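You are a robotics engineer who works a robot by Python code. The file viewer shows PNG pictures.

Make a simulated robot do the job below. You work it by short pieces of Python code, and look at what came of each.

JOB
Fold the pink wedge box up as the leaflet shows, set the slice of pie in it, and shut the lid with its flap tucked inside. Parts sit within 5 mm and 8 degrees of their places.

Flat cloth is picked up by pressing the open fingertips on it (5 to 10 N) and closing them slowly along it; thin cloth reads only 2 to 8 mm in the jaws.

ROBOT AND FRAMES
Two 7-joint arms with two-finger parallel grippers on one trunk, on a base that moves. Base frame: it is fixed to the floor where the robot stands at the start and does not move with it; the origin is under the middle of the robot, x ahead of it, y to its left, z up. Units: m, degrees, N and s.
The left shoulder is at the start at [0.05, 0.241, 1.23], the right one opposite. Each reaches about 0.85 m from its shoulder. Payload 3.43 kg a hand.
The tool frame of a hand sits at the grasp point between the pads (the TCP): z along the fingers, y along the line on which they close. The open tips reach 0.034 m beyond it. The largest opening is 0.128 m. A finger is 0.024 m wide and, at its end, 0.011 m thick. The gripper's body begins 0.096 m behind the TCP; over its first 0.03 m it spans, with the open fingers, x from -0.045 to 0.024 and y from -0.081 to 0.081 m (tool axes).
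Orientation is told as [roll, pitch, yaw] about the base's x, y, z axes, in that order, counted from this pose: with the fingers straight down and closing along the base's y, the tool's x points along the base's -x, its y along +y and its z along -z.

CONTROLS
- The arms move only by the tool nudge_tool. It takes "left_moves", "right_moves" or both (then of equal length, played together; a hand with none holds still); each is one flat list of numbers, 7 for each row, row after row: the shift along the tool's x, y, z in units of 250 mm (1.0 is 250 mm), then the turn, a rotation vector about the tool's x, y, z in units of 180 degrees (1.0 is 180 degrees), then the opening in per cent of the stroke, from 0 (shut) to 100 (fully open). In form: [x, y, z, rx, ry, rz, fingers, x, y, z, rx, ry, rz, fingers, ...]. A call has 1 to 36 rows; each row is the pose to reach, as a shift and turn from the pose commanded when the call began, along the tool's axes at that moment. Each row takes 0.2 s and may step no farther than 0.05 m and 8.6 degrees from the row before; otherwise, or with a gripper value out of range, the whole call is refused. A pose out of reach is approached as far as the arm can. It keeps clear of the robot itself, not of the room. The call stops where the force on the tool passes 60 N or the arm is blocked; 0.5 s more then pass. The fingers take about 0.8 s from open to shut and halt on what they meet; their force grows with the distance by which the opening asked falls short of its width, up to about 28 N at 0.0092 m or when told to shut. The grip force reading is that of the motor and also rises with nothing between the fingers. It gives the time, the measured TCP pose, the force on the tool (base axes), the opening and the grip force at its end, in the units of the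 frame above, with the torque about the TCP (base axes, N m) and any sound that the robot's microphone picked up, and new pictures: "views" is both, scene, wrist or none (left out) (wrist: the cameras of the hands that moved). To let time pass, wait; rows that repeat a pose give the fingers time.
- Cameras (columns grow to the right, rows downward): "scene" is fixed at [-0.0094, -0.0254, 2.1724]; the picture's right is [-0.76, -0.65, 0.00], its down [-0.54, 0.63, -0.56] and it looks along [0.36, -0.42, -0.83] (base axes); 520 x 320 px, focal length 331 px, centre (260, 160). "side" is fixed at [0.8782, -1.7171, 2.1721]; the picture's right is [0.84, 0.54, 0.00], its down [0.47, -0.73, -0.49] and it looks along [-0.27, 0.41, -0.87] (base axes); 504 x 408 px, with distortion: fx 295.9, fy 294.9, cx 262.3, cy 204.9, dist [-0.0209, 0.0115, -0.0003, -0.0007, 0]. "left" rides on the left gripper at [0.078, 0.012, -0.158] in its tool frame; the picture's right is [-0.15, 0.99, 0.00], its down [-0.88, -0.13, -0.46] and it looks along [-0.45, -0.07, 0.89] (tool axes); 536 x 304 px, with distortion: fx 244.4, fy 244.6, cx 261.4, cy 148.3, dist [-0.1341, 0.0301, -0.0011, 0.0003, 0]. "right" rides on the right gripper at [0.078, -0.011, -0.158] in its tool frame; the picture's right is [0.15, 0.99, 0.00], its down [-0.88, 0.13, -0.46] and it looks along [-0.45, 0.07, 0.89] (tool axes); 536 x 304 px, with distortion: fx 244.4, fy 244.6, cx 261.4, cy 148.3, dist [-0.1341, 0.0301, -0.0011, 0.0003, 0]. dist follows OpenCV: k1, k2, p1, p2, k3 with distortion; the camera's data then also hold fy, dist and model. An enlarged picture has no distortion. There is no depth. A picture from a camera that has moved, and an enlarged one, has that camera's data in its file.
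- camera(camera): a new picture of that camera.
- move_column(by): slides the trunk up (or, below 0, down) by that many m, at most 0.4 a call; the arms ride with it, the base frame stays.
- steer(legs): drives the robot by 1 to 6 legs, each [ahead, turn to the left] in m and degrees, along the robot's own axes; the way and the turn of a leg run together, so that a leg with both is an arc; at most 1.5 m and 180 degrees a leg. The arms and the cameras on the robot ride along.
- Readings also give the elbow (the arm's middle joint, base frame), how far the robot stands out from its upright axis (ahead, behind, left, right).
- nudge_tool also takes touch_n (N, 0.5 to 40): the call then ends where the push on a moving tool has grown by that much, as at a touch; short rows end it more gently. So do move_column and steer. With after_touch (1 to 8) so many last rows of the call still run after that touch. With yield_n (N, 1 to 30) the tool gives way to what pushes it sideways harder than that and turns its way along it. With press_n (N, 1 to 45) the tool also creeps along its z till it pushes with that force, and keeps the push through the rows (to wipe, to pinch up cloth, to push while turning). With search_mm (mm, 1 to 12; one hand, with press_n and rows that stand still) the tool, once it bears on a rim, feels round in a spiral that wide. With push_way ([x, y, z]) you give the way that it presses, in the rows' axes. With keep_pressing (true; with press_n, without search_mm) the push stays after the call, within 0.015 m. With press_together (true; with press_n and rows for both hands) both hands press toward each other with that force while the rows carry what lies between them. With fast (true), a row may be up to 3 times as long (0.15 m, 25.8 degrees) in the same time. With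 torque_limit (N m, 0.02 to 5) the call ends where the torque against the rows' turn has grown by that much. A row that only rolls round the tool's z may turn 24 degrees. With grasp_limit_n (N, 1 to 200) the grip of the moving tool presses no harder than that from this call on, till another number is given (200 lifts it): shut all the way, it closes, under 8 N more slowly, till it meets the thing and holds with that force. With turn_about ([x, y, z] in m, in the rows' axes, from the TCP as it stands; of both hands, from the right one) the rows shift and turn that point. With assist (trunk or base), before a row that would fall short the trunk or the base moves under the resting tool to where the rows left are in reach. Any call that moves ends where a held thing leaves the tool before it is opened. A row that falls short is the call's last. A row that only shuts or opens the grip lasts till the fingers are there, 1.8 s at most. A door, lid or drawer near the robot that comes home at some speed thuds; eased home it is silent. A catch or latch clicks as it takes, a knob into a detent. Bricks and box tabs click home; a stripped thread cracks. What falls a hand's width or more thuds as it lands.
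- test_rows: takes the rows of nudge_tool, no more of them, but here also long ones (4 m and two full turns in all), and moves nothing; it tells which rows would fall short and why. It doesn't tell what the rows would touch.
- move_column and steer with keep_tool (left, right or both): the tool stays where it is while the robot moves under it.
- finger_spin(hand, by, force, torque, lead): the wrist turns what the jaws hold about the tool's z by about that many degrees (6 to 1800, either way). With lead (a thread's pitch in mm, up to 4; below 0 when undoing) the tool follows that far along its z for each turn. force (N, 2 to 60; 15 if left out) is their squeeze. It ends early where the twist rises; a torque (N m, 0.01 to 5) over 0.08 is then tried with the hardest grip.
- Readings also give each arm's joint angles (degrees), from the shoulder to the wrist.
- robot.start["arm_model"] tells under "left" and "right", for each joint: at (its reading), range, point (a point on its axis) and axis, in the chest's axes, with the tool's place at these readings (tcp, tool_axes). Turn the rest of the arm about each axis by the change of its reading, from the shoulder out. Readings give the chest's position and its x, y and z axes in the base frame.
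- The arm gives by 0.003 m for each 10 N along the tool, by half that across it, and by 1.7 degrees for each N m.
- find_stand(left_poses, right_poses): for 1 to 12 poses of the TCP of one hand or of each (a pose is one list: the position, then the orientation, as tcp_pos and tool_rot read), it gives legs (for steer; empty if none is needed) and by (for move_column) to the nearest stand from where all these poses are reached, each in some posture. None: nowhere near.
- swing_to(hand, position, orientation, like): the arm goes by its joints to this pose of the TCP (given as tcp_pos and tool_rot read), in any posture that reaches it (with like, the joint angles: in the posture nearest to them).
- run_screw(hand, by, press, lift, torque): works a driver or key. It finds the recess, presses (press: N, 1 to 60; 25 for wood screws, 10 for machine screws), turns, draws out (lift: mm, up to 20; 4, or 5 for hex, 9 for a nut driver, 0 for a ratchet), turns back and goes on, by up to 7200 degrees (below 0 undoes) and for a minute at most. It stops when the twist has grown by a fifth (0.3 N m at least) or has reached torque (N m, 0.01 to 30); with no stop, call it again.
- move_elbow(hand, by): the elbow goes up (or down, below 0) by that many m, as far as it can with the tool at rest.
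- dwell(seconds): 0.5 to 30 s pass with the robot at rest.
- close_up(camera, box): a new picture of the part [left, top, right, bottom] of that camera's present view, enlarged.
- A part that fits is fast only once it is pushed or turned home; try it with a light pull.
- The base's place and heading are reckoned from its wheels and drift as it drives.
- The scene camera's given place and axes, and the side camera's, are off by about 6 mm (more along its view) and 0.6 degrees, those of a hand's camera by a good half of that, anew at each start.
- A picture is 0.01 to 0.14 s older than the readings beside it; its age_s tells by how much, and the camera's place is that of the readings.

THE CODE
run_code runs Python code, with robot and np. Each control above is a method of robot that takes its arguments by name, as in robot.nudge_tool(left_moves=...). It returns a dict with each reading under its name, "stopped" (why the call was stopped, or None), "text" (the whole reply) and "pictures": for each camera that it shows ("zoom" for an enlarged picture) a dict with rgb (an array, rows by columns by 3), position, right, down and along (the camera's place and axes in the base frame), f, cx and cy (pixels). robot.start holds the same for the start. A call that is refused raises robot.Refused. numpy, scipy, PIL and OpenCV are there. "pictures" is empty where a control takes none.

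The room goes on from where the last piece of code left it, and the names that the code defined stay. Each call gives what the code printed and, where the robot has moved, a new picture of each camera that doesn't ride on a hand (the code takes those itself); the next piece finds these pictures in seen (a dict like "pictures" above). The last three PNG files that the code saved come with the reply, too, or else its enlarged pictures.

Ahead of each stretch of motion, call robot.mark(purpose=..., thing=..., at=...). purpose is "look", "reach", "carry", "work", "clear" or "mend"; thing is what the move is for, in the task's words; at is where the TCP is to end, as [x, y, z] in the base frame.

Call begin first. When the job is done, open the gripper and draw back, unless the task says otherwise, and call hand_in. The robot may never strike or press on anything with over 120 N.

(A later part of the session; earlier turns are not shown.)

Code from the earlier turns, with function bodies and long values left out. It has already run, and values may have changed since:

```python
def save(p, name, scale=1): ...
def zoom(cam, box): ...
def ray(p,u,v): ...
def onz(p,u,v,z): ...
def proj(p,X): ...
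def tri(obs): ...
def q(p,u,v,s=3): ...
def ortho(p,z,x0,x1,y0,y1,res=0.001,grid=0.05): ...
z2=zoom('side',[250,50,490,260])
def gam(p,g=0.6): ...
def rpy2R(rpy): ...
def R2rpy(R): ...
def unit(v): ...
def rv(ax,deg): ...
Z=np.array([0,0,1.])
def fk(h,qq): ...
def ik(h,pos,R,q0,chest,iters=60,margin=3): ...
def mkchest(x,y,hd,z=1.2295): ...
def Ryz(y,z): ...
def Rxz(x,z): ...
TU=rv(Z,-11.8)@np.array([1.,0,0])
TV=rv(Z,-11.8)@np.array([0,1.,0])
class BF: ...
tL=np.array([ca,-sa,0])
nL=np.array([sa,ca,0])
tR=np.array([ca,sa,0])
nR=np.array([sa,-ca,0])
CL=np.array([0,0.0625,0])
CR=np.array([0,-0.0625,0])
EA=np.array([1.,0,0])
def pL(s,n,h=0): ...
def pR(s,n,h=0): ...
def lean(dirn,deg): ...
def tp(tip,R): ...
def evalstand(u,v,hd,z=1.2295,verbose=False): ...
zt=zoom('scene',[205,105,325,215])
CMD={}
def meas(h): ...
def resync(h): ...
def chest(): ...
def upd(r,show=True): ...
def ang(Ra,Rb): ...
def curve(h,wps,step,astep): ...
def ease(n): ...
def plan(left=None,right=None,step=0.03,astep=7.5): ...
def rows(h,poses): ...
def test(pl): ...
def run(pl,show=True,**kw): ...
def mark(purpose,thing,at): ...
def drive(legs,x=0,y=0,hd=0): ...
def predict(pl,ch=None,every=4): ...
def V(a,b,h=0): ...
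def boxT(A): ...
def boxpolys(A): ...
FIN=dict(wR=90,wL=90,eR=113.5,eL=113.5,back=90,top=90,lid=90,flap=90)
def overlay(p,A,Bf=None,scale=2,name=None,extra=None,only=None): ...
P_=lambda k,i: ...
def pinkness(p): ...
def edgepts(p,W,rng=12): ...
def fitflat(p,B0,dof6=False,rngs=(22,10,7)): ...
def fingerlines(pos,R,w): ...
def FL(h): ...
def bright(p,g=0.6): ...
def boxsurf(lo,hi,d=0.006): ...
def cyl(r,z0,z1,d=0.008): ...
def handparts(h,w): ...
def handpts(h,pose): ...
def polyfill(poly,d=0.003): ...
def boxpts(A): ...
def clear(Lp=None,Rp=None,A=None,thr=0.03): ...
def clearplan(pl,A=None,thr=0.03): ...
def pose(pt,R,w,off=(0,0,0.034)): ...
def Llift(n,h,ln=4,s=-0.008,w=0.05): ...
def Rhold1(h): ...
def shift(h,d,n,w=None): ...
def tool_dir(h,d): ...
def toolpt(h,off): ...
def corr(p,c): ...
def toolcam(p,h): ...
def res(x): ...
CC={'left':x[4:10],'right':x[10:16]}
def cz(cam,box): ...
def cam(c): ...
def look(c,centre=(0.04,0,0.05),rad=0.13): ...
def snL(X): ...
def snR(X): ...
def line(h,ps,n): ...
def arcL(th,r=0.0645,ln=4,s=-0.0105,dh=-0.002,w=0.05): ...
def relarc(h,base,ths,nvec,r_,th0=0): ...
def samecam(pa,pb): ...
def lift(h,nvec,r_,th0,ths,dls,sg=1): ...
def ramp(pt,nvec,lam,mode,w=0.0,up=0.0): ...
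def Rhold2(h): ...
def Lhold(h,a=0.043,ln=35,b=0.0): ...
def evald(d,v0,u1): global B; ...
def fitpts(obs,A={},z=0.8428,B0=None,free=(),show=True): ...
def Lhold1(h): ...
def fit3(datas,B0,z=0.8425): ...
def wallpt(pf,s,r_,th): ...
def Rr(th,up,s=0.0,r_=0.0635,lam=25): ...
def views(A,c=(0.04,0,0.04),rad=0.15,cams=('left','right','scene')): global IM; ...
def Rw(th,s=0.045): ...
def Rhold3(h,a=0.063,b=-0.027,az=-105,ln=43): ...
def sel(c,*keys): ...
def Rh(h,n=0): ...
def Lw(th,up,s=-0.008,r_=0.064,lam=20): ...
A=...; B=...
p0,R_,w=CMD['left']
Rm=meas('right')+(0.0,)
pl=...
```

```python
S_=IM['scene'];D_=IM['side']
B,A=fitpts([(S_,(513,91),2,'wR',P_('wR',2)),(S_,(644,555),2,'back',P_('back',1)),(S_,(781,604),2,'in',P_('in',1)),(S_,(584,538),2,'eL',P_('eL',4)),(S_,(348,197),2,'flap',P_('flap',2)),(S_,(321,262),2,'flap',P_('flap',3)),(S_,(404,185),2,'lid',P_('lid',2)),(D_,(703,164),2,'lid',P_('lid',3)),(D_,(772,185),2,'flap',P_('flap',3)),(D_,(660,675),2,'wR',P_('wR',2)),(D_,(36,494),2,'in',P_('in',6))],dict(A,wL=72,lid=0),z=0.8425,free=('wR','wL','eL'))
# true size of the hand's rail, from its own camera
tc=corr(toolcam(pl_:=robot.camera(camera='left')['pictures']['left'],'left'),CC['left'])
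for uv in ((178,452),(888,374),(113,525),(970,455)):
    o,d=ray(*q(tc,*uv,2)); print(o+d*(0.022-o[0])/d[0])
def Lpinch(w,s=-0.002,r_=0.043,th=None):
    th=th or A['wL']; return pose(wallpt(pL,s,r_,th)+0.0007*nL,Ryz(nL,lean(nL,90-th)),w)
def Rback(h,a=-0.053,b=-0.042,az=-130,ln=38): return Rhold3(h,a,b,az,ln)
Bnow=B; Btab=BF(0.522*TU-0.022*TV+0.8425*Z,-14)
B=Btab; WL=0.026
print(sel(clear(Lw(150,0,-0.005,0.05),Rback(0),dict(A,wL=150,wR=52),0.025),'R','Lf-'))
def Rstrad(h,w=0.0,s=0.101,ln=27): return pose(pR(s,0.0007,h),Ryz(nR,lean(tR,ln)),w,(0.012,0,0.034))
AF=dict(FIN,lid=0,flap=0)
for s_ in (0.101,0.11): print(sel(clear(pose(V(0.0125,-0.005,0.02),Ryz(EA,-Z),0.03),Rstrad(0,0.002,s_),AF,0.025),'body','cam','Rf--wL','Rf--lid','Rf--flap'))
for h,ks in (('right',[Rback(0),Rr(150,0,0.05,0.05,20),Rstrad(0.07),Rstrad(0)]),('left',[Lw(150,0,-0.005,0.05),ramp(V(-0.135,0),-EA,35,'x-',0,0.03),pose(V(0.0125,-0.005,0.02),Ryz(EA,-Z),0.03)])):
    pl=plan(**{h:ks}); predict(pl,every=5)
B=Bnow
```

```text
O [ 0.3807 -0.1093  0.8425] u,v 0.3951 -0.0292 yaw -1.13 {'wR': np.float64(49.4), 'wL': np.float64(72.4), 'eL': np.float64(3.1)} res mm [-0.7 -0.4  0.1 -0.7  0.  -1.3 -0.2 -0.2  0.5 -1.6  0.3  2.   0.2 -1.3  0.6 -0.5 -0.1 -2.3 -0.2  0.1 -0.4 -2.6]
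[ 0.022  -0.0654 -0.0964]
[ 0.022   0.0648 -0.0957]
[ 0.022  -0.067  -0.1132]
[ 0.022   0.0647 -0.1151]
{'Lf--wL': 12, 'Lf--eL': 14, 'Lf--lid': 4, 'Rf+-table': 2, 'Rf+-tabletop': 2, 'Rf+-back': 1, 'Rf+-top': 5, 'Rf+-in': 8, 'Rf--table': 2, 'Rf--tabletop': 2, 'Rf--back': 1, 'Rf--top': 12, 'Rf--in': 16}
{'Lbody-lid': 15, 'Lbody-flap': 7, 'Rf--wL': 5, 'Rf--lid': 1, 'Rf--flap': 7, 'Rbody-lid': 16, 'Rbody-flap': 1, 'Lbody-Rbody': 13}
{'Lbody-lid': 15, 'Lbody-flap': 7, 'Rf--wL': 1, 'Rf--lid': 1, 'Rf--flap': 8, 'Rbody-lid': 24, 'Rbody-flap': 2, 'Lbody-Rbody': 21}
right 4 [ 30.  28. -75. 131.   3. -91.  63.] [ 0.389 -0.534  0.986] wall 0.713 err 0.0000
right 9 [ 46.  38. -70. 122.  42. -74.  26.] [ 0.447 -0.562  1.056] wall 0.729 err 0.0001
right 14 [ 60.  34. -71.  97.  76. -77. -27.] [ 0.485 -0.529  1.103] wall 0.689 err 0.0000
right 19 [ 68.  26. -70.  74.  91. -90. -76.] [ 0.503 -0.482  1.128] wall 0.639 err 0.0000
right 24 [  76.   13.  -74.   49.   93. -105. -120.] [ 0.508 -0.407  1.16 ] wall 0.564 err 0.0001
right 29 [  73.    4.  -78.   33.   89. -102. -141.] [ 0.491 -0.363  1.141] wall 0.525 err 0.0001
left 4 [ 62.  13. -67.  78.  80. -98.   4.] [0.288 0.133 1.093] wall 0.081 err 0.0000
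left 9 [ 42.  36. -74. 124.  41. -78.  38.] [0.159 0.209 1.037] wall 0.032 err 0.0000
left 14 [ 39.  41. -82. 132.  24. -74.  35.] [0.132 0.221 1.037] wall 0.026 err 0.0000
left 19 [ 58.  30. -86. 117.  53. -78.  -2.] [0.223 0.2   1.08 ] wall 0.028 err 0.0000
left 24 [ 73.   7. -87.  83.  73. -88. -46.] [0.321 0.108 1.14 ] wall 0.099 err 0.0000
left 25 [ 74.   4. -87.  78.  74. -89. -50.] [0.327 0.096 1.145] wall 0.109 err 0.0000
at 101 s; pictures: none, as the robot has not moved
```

```python
Btab=BF(0.520*TU-0.035*TV+0.8425*Z,-18)
pl=plan(left=[Lpinch(0.05,-0.013,0.047),Lpinch(0.024,-0.003,0.044)],step=0.015); clearplan(pl,A,0.01)
pl['left']+= [Lpinch(0.0,-0.003,0.044)]
mark('reach','left side wall of the box',pl['left'][-1][0])
r=run(pl,grasp_limit_n=12)
B=Btab; Rb=Rback(0.075); B=Bnow
resync('right'); p0,R_,w=CMD['right']
plr=plan(right=[(p0+0.03*Z+0.004*B.d(nR),R_,0.0),(p0+0.085*Z+0.025*B.d(nR)-0.02*TU,R_,0.0),(Rb[0]-0.075*TV+0.01*Z,Rb[1],0.0)]); test(plr); predict(plr); clearplan(plr,A,0.02)
views(A,cams=('left','scene'))
```

```text
{'Rf+-table': (1, 0), 'Rf+-tabletop': (2, 0), 'Rf+-base': (1, 0), 'Rf--table': (1, 0), 'Rf--tabletop': (2, 0), 'Rf--base': (1, 0), 'Rf--wR': (5, 0)}
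>> left joints allow a turn about the tool's z of: [190.0, -150.0]
>> stops so far: 1
l tip(box mm) [ 3.8 76.4 42.7] err [ 1.2 -0.2  0.8] F(box) [ 1.2 -1.7 -1.5] M [-0.01  0.16  0.  ] w 0.0017 11.8 q [ 54.  37. -62. 109.  81. -97.  21.] elb [0.19 0.23 1.09]
r tip(box mm) [ 63.3 -12.4   7.5] err [ 0.9  1.1 -0.2] F(box) [-1.4  0.3  8.4] M [ 0.12 -0.05  0.  ] w 0.0 20.0 q [ 36.  42. -78. 130.  16. -58.  42.] elb [ 0.42 -0.6   1.04]
t 106.1 elbow-wall 0.008 chest z 1.2289 stopped None
right hand would fall short: row 5, 6, 7, 8, 9, 10 (row 5: joint 4 at its end (1 is at the shoulder); short by 0.005 m and 2.0 degrees; the last pose is in reach with the trunk moved by -0.3 m; with assist the robot looks for a place from which the rows are in reach) 10 rows
right 3 [ 45.  44. -72. 141.  29. -69.  43.] [ 0.438 -0.595  1.066] wall 0.763 err 0.0088
right 4 [ 43.  41. -71. 141.  27. -77.  48.] [ 0.437 -0.58   1.053] wall 0.748 err 0.0205
right 5 [ 42.  36. -70. 141.  24. -87.  53.] [ 0.435 -0.559  1.038] wall 0.728 err 0.0310
right 6 [ 41.  32. -70. 141.  20. -98.  59.] [ 0.432 -0.537  1.025] wall 0.707 err 0.0396
right 7 [  40.   28.  -71.  141.   17. -107.   64.] [ 0.429 -0.517  1.016] wall 0.688 err 0.0462
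right 8 [  47.   27.  -77.  141.   20. -112.   75.] [ 0.449 -0.507  1.036] wall 0.674 err 0.0502
right 9 [  55.   28.  -84.  141.   25. -112.   85.] [ 0.472 -0.5    1.067] wall 0.663 err 0.0518
{'Lf+-wL': (1, 0), 'Lf+-eL': (1, 0), 'Lf+-lid': (1, 0), 'Lf--wL': (1, 0), 'Lf--eL': (1, 0), 'Lf--lid': (1, 0), 'Lbody-lid': (17, 0), 'Lbody-flap': (20, 0), 'Rf+-table': (11, 0), 'Rf+-tabletop': (11, 0), 'Rf+-base': (9, 0), 'Rf+-wR': (16, 0), 'Rf--table': (11, 0), 'Rf--tabletop': (11, 0), 'Rf--base': (9, 0), 'Rf--wR': (10, 0)}
at 106 s; pictures: scene, side, a.png, b.png
```

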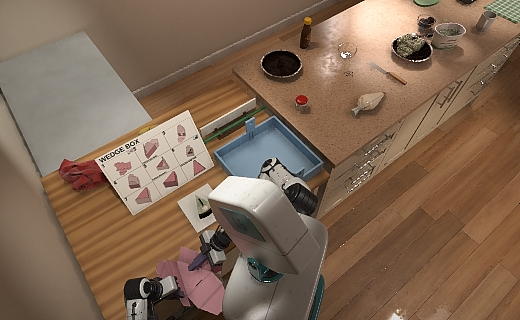

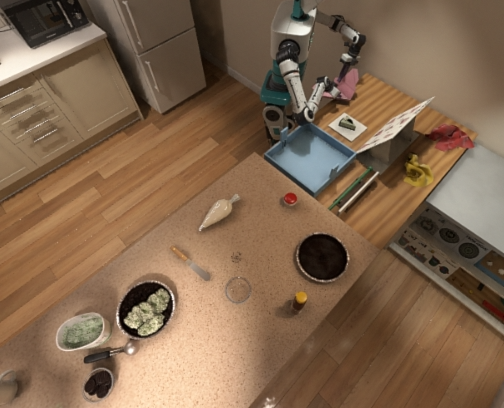

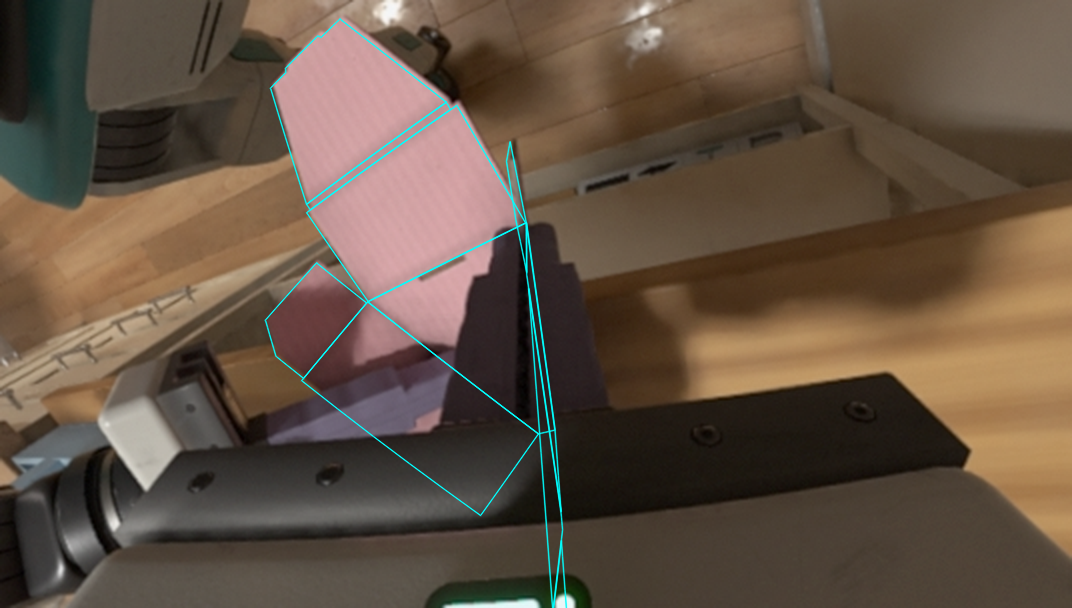

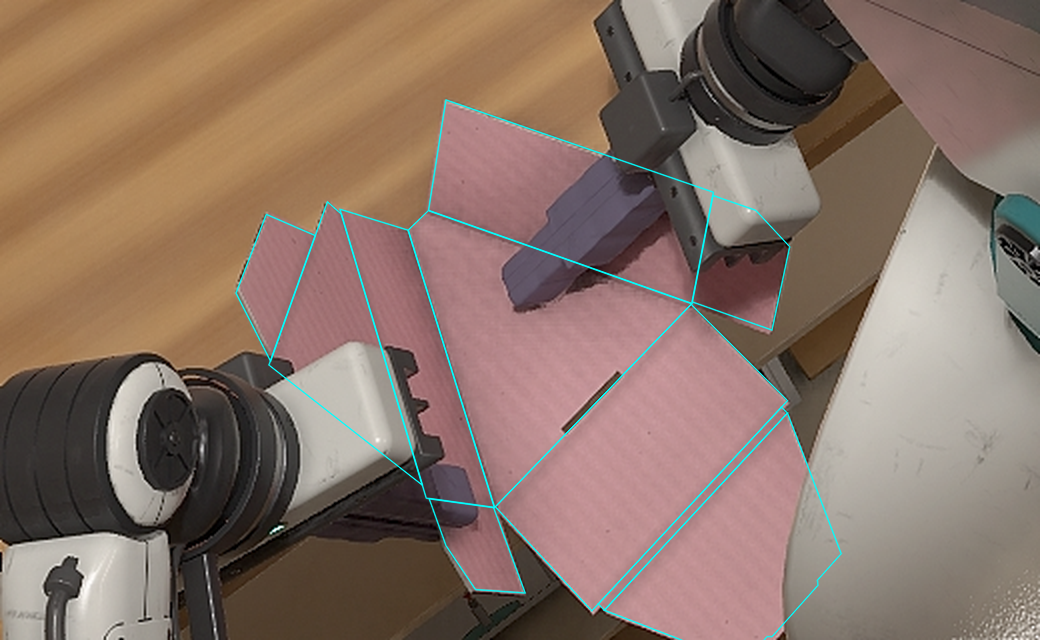

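```python
def Rback(h,a=-0.052,b=-0.042,az=-122,ln=34): return Rhold3(h,a,b,az,ln)
B=Btab; Rb=Rback(0.035); print(sel(clear(Lw(150,0,-0.005,0.05),Rback(0),dict(A,wL=150,wR=52),0.03),'R')); B=Bnow
plr=plan(right=[(p0+0.028*Z+0.003*B.d(nR),R_,0.0),(p0+0.045*Z+0.008*B.d(nR),Rb[1],0.0)]); test(plr); predict(plr)
def carry(h,B0,B1,fs,lifts):
    p0,R_,w=CMD[h]; loc=B0.inv(p0); out=[]; Bs=[]
    for f,l in zip(fs,lifts):
        Bx=BF(B0.O+(B1.O-B0.O)*f,B0.yaw+(B1.yaw-B0.yaw)*f); Bs.append(Bx); out.append((Bx.p(loc)+l*Z,Bx.R@B0.R.T@R_,w))
    return {h:out},Bs
fs=np.r_[0.01,ease(10)]; pll,Bs=carry('left',Bnow,Btab,fs,[0.002,0.003]+[0.003]*7+[0.0015,0.0])
for Bx,ps in zip(Bs,pll['left']):
    B=Bx; print(sel(clear(ps,plr['right'][-1],dict(A,wR=57),0.025),'Rf','Rb','Rc'))
B=Bnow; predict(pll)
```

```text
{'Rf+-table': 2, 'Rf+-tabletop': 2, 'Rf+-back': 0, 'Rf+-top': 5, 'Rf+-in': 9, 'Rf--table': 2, 'Rf--tabletop': 2, 'Rf--eR': 29, 'Rf--lid': 29, 'Rf--back': 1, 'Rf--top': 14, 'Rf--in': 17, 'Lf--Rf+': 28, 'Lf--Rf-': 29}
every row is in reach 7 rows
right 3 [ 40.  35. -74. 135.  18. -82.  53.] [ 0.428 -0.553  1.028] wall 0.724 err 0.0000
right 6 [ 40.  25. -73. 133.  18. -99.  63.] [ 0.428 -0.504  1.012] wall 0.676 err 0.0000
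{'Rf+-wR': 23, 'Rf--wR': 14}
{'Rf--wR': 16}
{'Rf--wR': 23}
{}
{}
{}
{}
{}
{}
{}
{}
left 3 [ 58.  30. -63.  99.  81. -99.  14.] [0.224 0.205 1.088] wall 0.023 err 0.0000
left 7 [  64.   17.  -66.   77.   80. -100.   -1.] [0.282 0.154 1.106] wall 0.062 err 0.0000
left 10 [  68.    9.  -67.   62.   79. -100.  -11.] [0.31  0.117 1.121] wall 0.092 err 0.0000
at 106 s; pictures: scene, side
```

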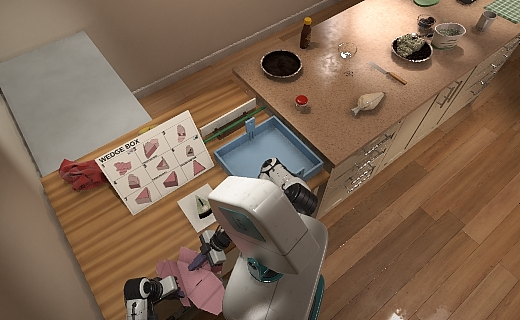

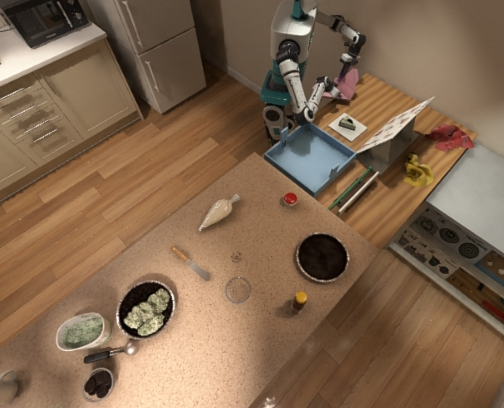

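```python
print('tray corner',tri([(corr(zt,CC['scene']),247,293),q(corr(z2,CC['side']),392,418)]))
mark('clear','pink wedge box',plr['right'][-1][0])
r=run(plr); resync('right')
mark('carry','pink wedge box',pll['left'][-1][0])
r=run(pll,touch_n=8)
if not r['stopped']: B=Btab
A['wR']=57; views(A,cams=('right','side','scene'),rad=0.18)
```

```text
tray corner (array([ 0.3964, -0.4898,  0.9093]), [0.0008731869479607921, 0.0008731869479606677])
>> right joints allow a turn about the tool's z of: [120.0, -320.0]
>> stops so far: 1
l tip(box mm) [ 5.1 76.8 41.6] err [ 2.3  0.2 -0.3] F(box) [-0.2 -0.4 -0.6] M [ 0.01 -0.03 -0.02] w 0.0018 12.4 q [ 54.  37. -62. 109.  81. -97.  21.] elb [0.19 0.23 1.09]
r tip(box mm) [ 71.2 -31.   43.7] err [-0.5 -1.4 -4.7] F(box) [0.6 1.2 0.4] M [-0.02  0.03  0.02] w 0.0 19.9 q [  40.   25.  -73.  132.   18. -100.   63.] elb [ 0.42 -0.51  1.01]
t 108.0 elbow-wall 0.008 chest z 1.2285 stopped None
>> left joints allow a turn about the tool's z of: [160.0, -190.0]
>> stops so far: 1
l tip(box mm) [149.3  43.7  42.7] err [ 2.8 -0.1  0.8] F(box) [-0.4  0.2  0.1] M [-0.01 -0.    0.01] w 0.0018 12.2 q [  68.    8.  -67.   62.   79. -100.  -11.] elb [0.31 0.11 1.12]
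r tip(box mm) [ 71.6 -30.2  44.1] err [0.5 0.7 0.4] F(box) [ 0.1 -0.1 -0.3] M [ 0.   -0.01 -0.02] w 0.0 20.3 q [ 40.  25. -73. 132.  18. -99.  63.] elb [ 0.42 -0.5   1.01]
t 114.6 elbow-wall 0.096 chest z 1.2285 stopped None
at 115 s; pictures: scene, side, a.png, b.png, c.png
```

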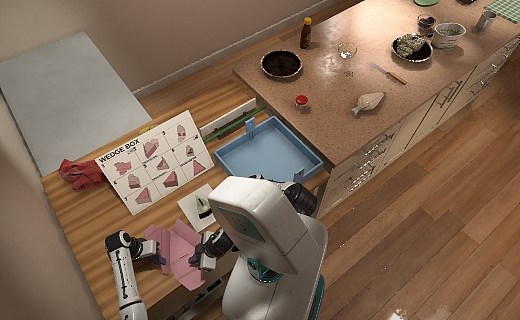

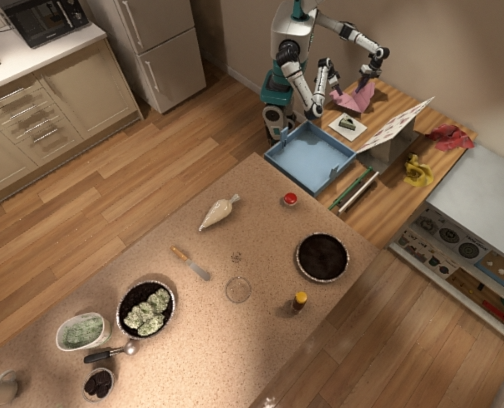

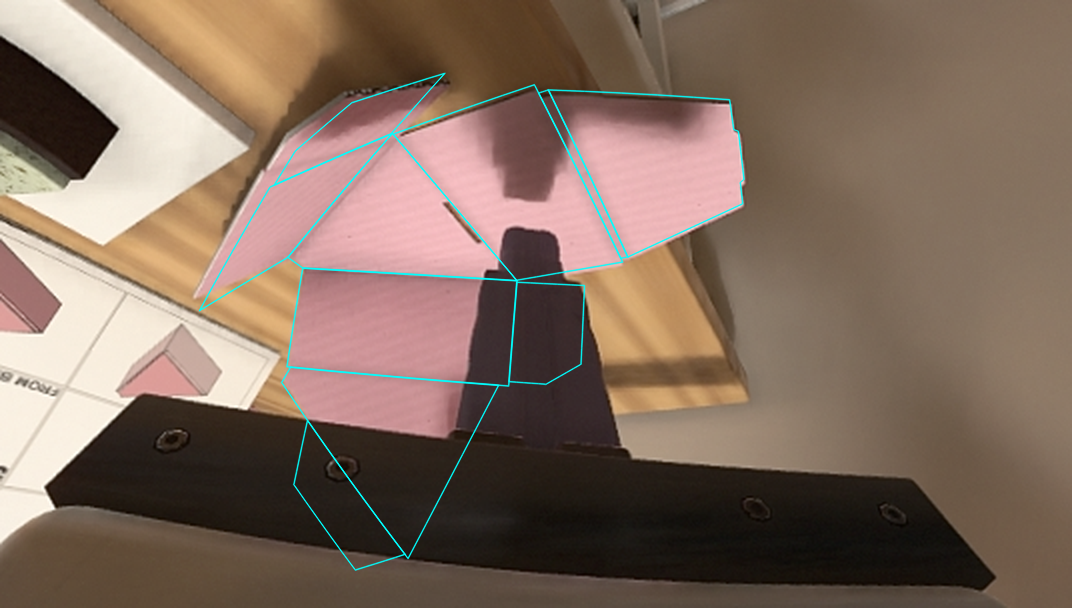

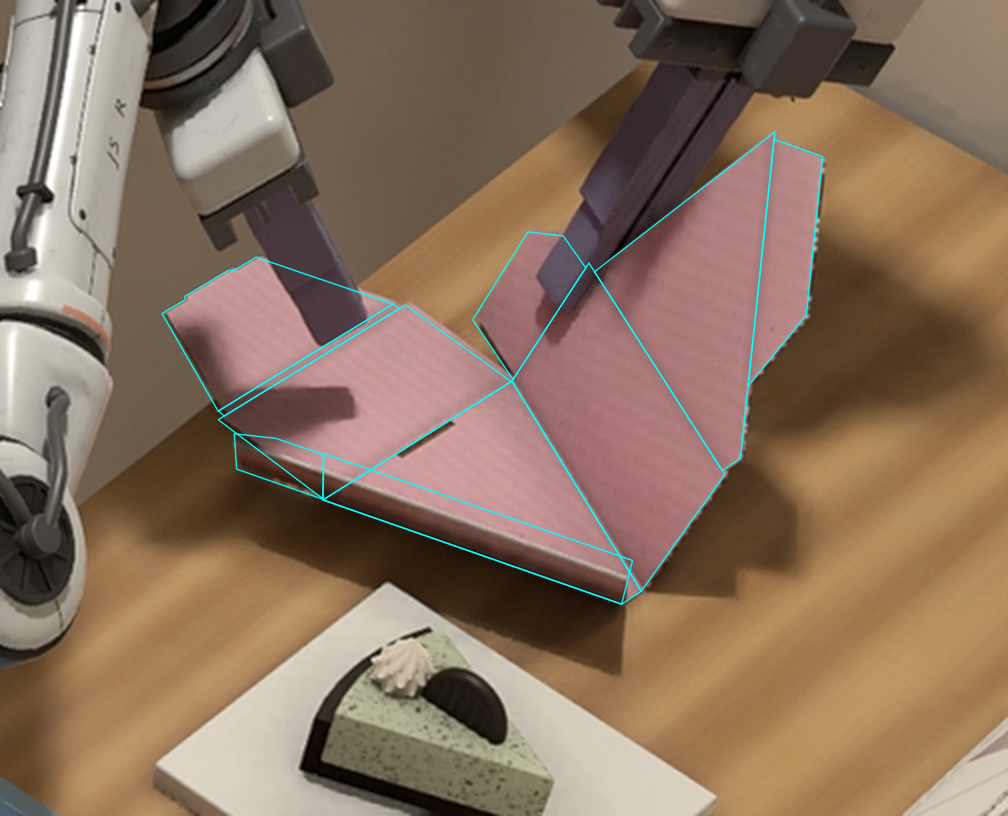

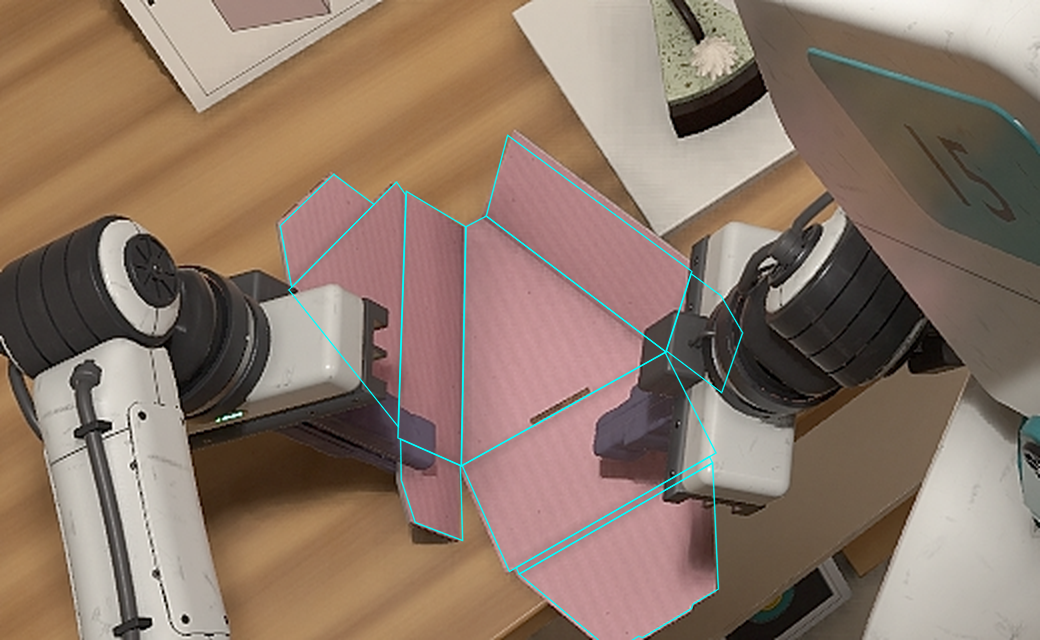

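```python
B=BF(B.O+B.d([0.001,0,0]),B.yaw); A['wR']=51
pl=plan(right=[Rback(0.003)],step=0.02)
mark('reach','pink wedge box',Rback(0)[0])
r=run(pl,show=False)
r=run(shift('right',[0,0,0],4),press_n=11,push_way=tool_dir('right',-Z),keep_pressing=True)
WL=0.028
p0,R_,w=CMD['left']
pl={'left':[(p0,R_,WL)]+[Lw(t,0,-0.0065,r_) for t,r_ in ((66,0.047),(78,0.049),(91,0.05),(104,0.05),(117,0.05),(129,0.05),(139,0.05),(146,0.05),(149,0.05))]}
mark('work','left side wall of the box',pl['left'][-1][0])
r=run(pl); i1=look('scene',(0.04,0,0.04),0.17); overlay(i1,dict(A,wL=150),B,2,'d.png'); i2=look('side',(0.04,0,0.04),0.15); overlay(i2,dict(A,wL=150),B,2,'e.png');
```

```text
>> right joints allow a turn about the tool's z of: [120.0, -310.0]
>> stops so far: 1
l tip(box mm) [ 3.9 77.5 42.4] err [2.3 0.1 0.5] F(box) [-0.1  0.5 -0.3] M [ 0.04 -0.09  0.03] w 0.0018 11.8 q [  68.    8.  -67.   62.   79. -100.  -11.] elb [0.31 0.12 1.12]
r tip(box mm) [-45.6 -33.4   6.3] err [0. 0. 0.] F(box) [-0.8 -2.7 12.1] M [ 0.01 -0.05 -0.03] w 0.0 20.1 q [ 35.  30. -76. 132.  11. -91.  63.] elb [ 0.41 -0.54  1.  ]
t 116.5 elbow-wall 0.093 chest z 1.2282 stopped None
>> left joints allow a turn about the tool's z of: [170.0, -180.0]
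>> stops so far: 1
l tip(box mm) [-26.7  16.7  35. ] err [2.4 2.1 4.5] F(box) [-0.6  5.   9.6] M [0.18 0.02 0.  ] w 0.0279 0.9 q [ 64.  10. -68.  75.  80. -99.  -1.] elb [0.3  0.12 1.1 ]
r tip(box mm) [-45.7 -33.4   6.2] err [-0.1  0.1  0. ] F(box) [-0.9 -2.1  9.9] M [ 0.   -0.04 -0.01] w 0.0 19.9 q [ 35.  30. -76. 132.  11. -91.  63.] elb [ 0.41 -0.54  1.01]
t 119.3 elbow-wall 0.091 chest z 1.2295 stopped None
at 120 s; pictures: scene, side, d.png, e.png
```

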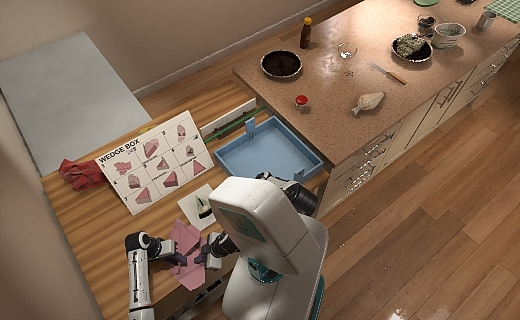

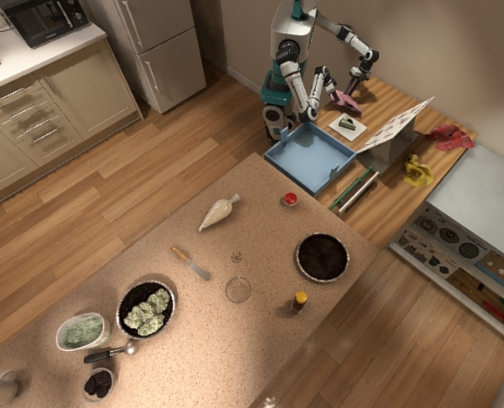

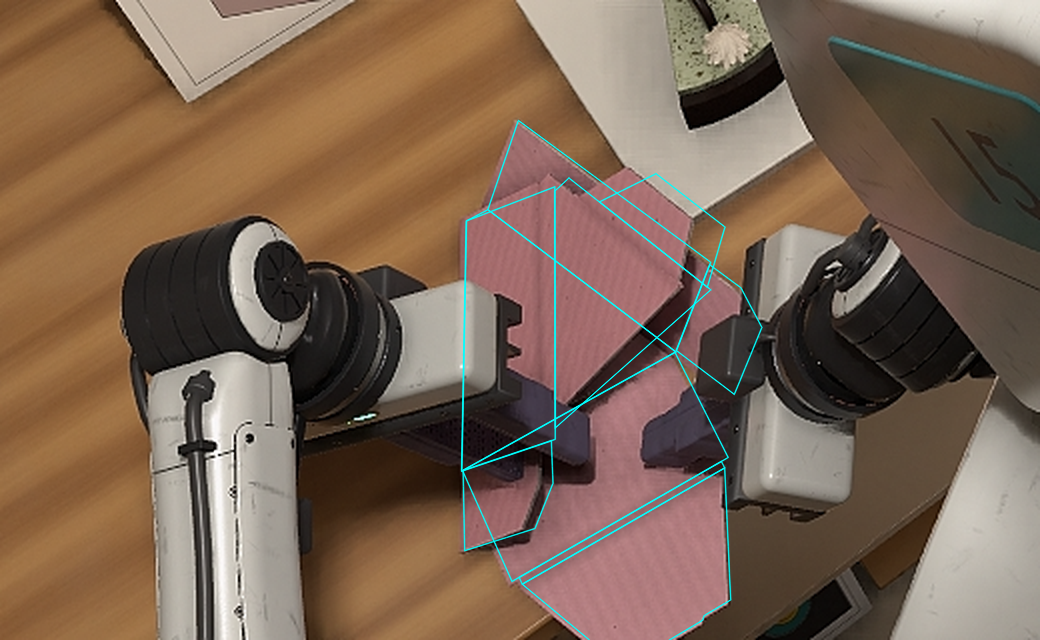

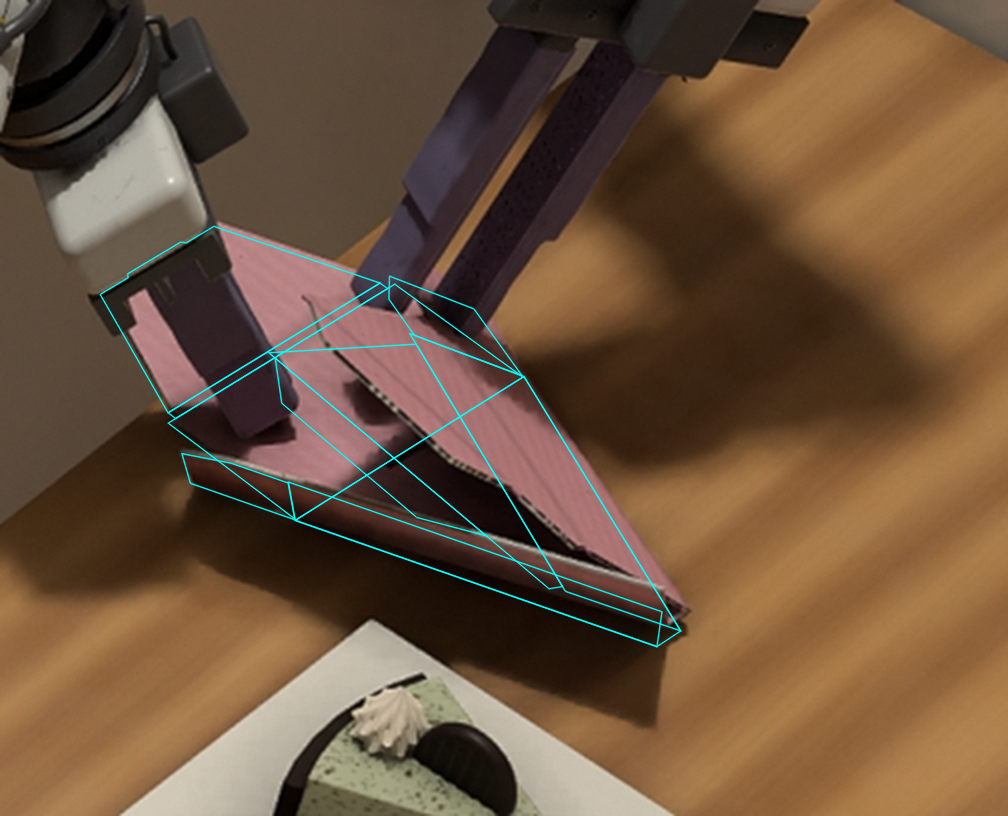

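```python
pl={'left':[Lw(t,0,s,0.05) for t,s in ((141,-0.0065),(132,-0.0065),(120,-0.007),(106,-0.009),(92,-0.012),(78,-0.015))]+[Lw(t,0.014,s) for t,s in ((68,-0.017),(62,-0.018))]}
mark('clear','left side wall of the box',pl['left'][-1][0])
r=run(pl); views(dict(A,wL=80),c=(0.04,0.01,0.06),rad=0.16,cams=('right','side','scene'))
```

```text
>> left joints allow a turn about the tool's z of: [160.0, -190.0]
>> stops so far: 1
l tip(box mm) [-11.5  81.6  48.7] err [0.4 0.7 0.6] F(box) [0.2 0.7 0.2] M [ 0.   -0.01 -0.01] w 0.0277 0.0 q [  67.   11.  -66.   64.   81. -102.  -12.] elb [0.3  0.13 1.12]
r tip(box mm) [-45.6 -33.3   6.3] err [0.  0.1 0. ] F(box) [-0.4 -2.6 10.8] M [-0.03 -0.04 -0.03] w 0.0 20.1 q [ 35.  30. -76. 132.  11. -91.  63.] elb [ 0.41 -0.54  1.  ]
t 122.2 elbow-wall 0.08 chest z 1.2293 stopped None
at 122 s; pictures: scene, side, a.png, b.png, c.png
```

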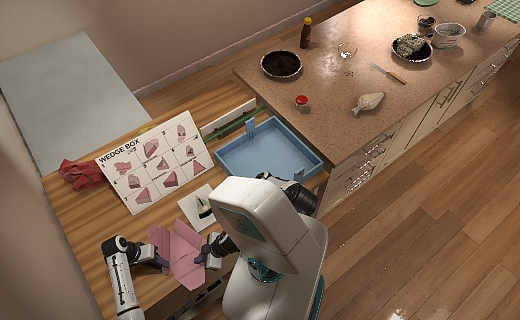

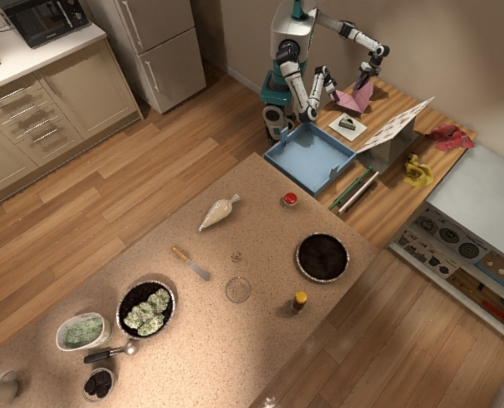

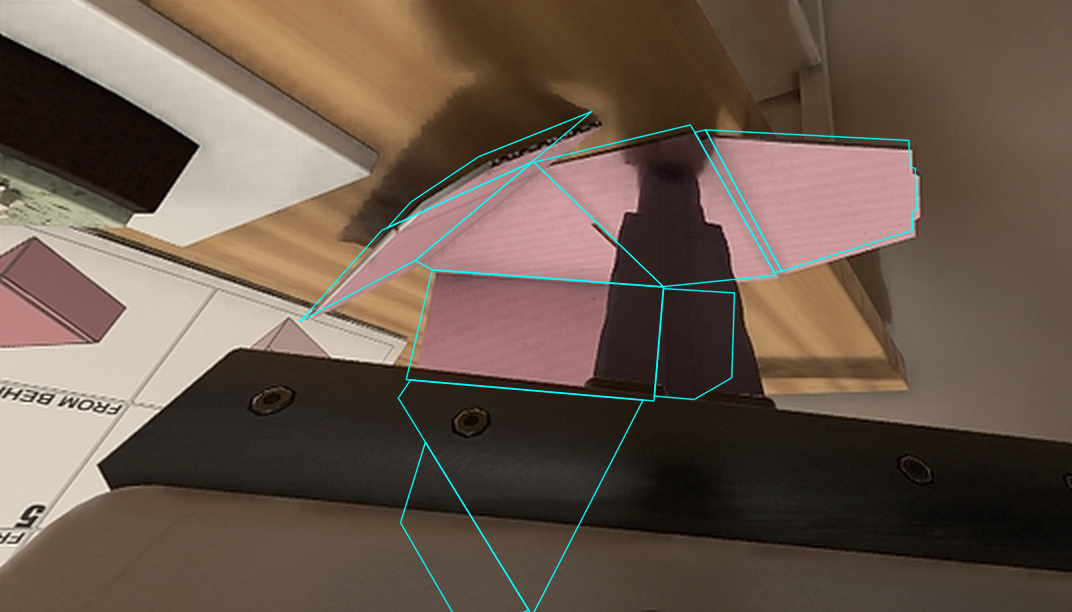

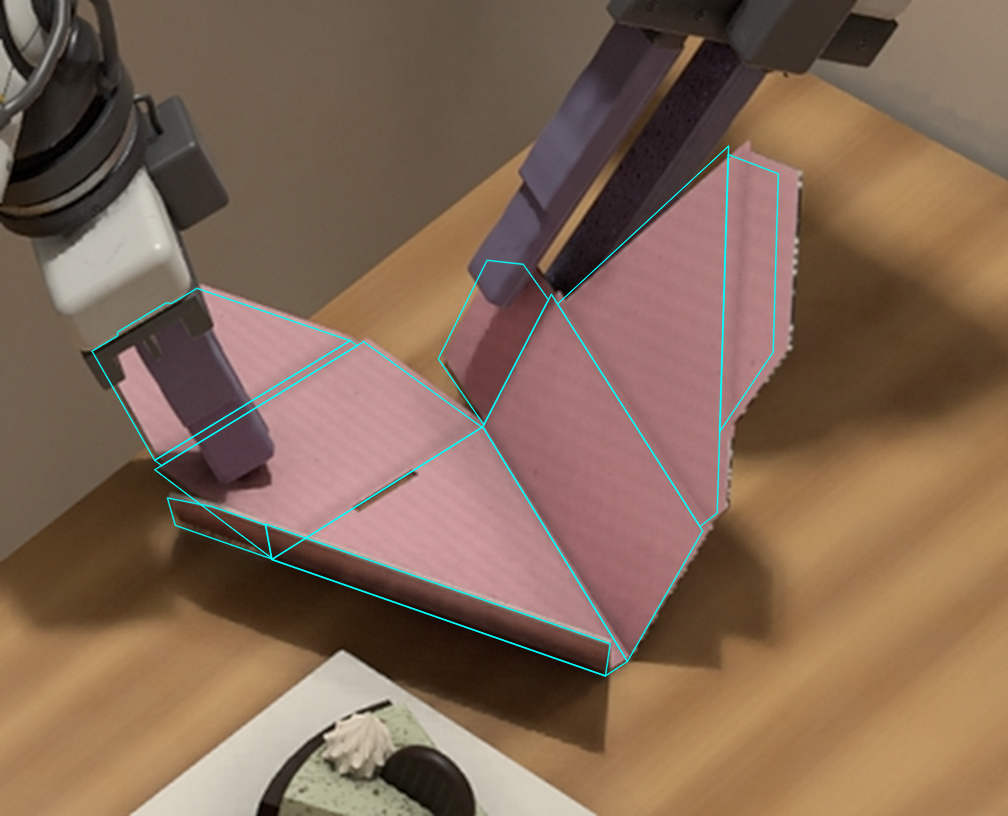

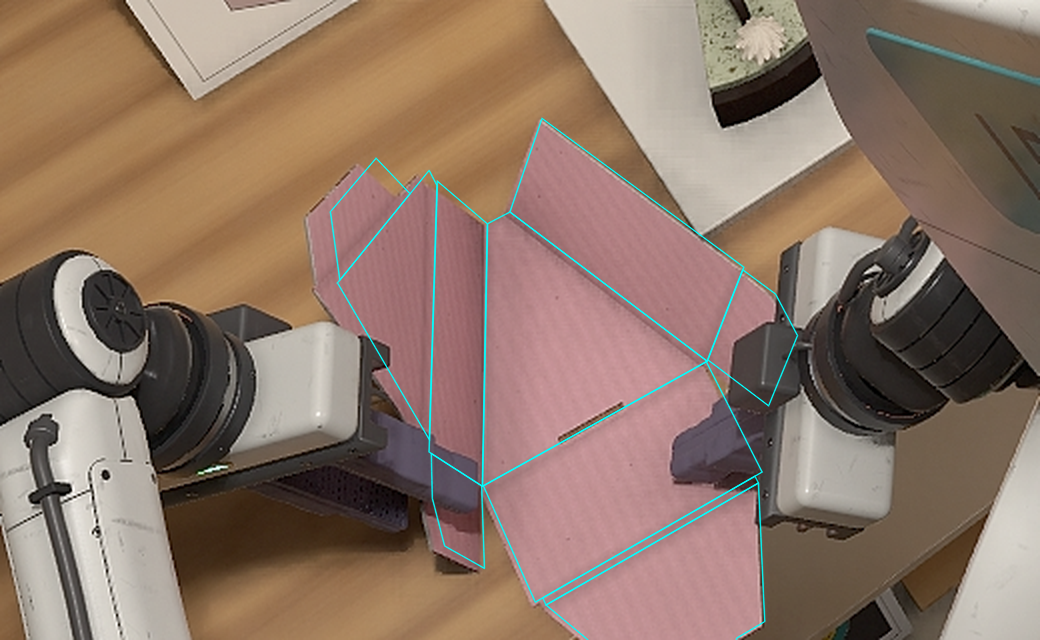

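```python
S_=IM['scene'];D_=IM['side']
B,A=fitpts([(S_,(541,121),2,'wR',P_('wR',2)),(S_,(533,604),2,'back',P_('back',1)),(S_,(763,623),2,'in',P_('in',6)),(S_,(357,165),2,'flap',P_('flap',2)),(S_,(307,218),2,'flap',P_('flap',3)),(D_,(749,142),2,'lid',P_('lid',3)),(D_,(800,171),2,'flap',P_('flap',3)),(D_,(611,641),2,'wR',P_('wR',2)),(D_,(201,285),2,'in',P_('in',1)),(D_,(367,339),2,'back',P_('back',1))],dict(A,wL=75),z=0.8425,free=('wR','wL'))
TIPC=np.array([[sx*0.012,sy*0.0095,0] for sx in (1,-1) for sy in (1,-1)])
def earpose(side,eps,thw,R,x=0.025,r_=0.014,gap=0.0012):
    C,t,n=(CL,tL,nL) if side=='L' else (CR,tR,nR)
    tw,e=np.radians(thw),np.radians(eps); up=n*np.cos(tw)+Z*np.sin(tw); inn=-n*np.sin(tw)+Z*np.cos(tw)
    d=-t*np.cos(e)+inn*np.sin(e); m=-t*np.sin(e)-inn*np.cos(e)
    return pose(C+up*r_+d*x+m*((-(TIPC@R.T)@m).max()+gap),R,0.0)
RE=Ryz(nL,-unit(Z+nL*np.tan(np.radians(13))-tL*np.tan(np.radians(20))))
p0,R_,w=CMD['left']
pre=plan(left=[(p0+B.d(0.02*Z+0.006*nL-0.008*tL),R_,0.028),earpose('L',0,75,RE,0.028,0.066,0.012),earpose('L',0,75,RE,0.025,0.02,0.006)],step=0.02)
eps=[0,20,42,64,86,108,128,146,160,168]
fold={'left':[earpose('L',e,75,RE,r_=0.016-0.004*min(1,e/60)) for e in eps]}
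test(pre); clearplan(pre,A,0.012); clearplan(fold,[dict(A,eL=e) for e in eps],0.025); predict({'left':pre['left']+fold['left']})
```

```text
O [ 0.5028 -0.139   0.8425] u,v 0.5206 -0.0333 yaw -17.96 {'wR': np.float64(50.4), 'wL': np.float64(76.9)} res mm [-0.9 -0.5 -0.5  0.4 -0.7  0.5  0.8 -0.8  0.2  0.2  0.4  0.3  0.5 -0.3  0.1  0.4 -1.3  0.2 -0.9 -0.2]
every row is in reach 9 rows
{'Rf+-table': (1, 0), 'Rf+-tabletop': (2, 0), 'Rf+-back': (1, 0), 'Rf+-top': (6, 0), 'Rf+-in': (10, 0), 'Rf--table': (1, 0), 'Rf--tabletop': (2, 0), 'Rf--back': (1, 0), 'Lf--eL': (1, 8), 'Lf+-table': (11, 8), 'Lf+-tabletop': (11, 8)}
{'Lf+-table': (8, 0), 'Lf+-tabletop': (8, 0), 'Lf+-wL': (0, 9), 'Lf+-eL': (0, 9), 'Lf--table': (10, 0), 'Lf--tabletop': (10, 0), 'Lf--base': (12, 9), 'Lf--wL': (15, 0), 'Lf--eL': (0, 0), 'Lf--back': (12, 3), 'Rf+-table': (1, 0), 'Rf+-tabletop': (2, 0), 'Rf+-back': (1, 0), 'Rf+-top': (6, 0), 'Rf+-in': (10, 0), 'Rf--table': (1, 0), 'Rf--tabletop': (2, 0), 'Rf--back': (1, 0), 'Rf--top': (15, 0), 'Rf--in': (19, 0), 'Lf+-back': (12, 3), 'Lf+-base': (10, 9), 'Lf+-lid': (0, 9), 'Lf--lid': (17, 9), 'Lbody-lid': (25, 9)}
left 3 [ 64.  22. -61.  80.  80. -94. -12.] [0.264 0.177 1.108] wall 0.043 err 0.0000
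left 7 [ 55.  28. -61.  89.  75. -82. -13.] [0.224 0.195 1.076] wall 0.033 err 0.0000
left 11 [ 53.  29. -62.  94.  73. -81.  -9.] [0.214 0.196 1.068] wall 0.034 err 0.0002
left 15 [ 54.  24. -63.  93.  71. -81.  -5.] [0.235 0.175 1.065] wall 0.051 err 0.0000
left 18 [ 55.  20. -63.  87.  71. -81.  -7.] [0.25  0.161 1.068] wall 0.061 err 0.0001
at 122 s; pictures: scene, side
```

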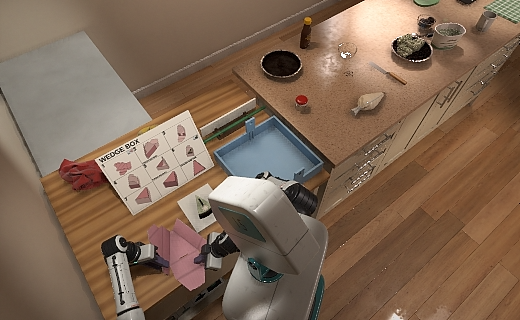

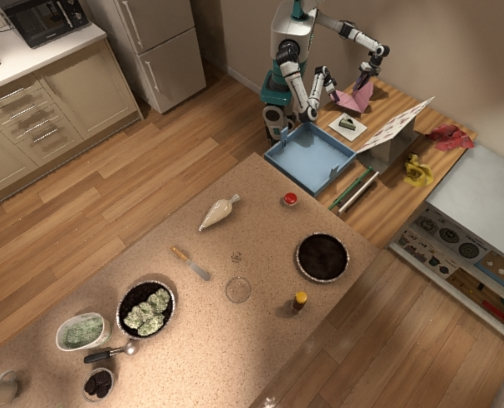

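```python
mark('reach','left ear of the box',pre['left'][-1][0])
r=run(pre,show=False)
mark('work','left ear of the box',fold['left'][-1][0])
r=run(fold); views(dict(A,eL=155),c=(0.01,0.04,0.04),rad=0.09,cams=('left','side','scene'))
```

```text
>> left joints allow a turn about the tool's z of: [160.0, -210.0]
>> stops so far: 1
l tip(box mm) [14.8 43.8 14.9] err [ 0.7  1.7 -0.9] F(box) [-1.4  2.9  0.1] M [ 0.09  0.04 -0.03] w 0.0001 0.1 q [ 56.  20. -64.  87.  71. -81.  -7.] elb [0.25 0.16 1.07]
r tip(box mm) [-45.  -35.5   6. ] err [ 0.   0.  -0.1] F(box) [-0.  -5.8  9.6] M [-0.12 -0.06 -0.03] w 0.0 19.9 q [ 35.  30. -76. 132.  12. -92.  63.] elb [ 0.41 -0.54  1.  ]
t 127.0 elbow-wall 0.059 chest z 1.2283 stopped None
at 127 s; pictures: scene, side, a.png, b.png, c.png
```

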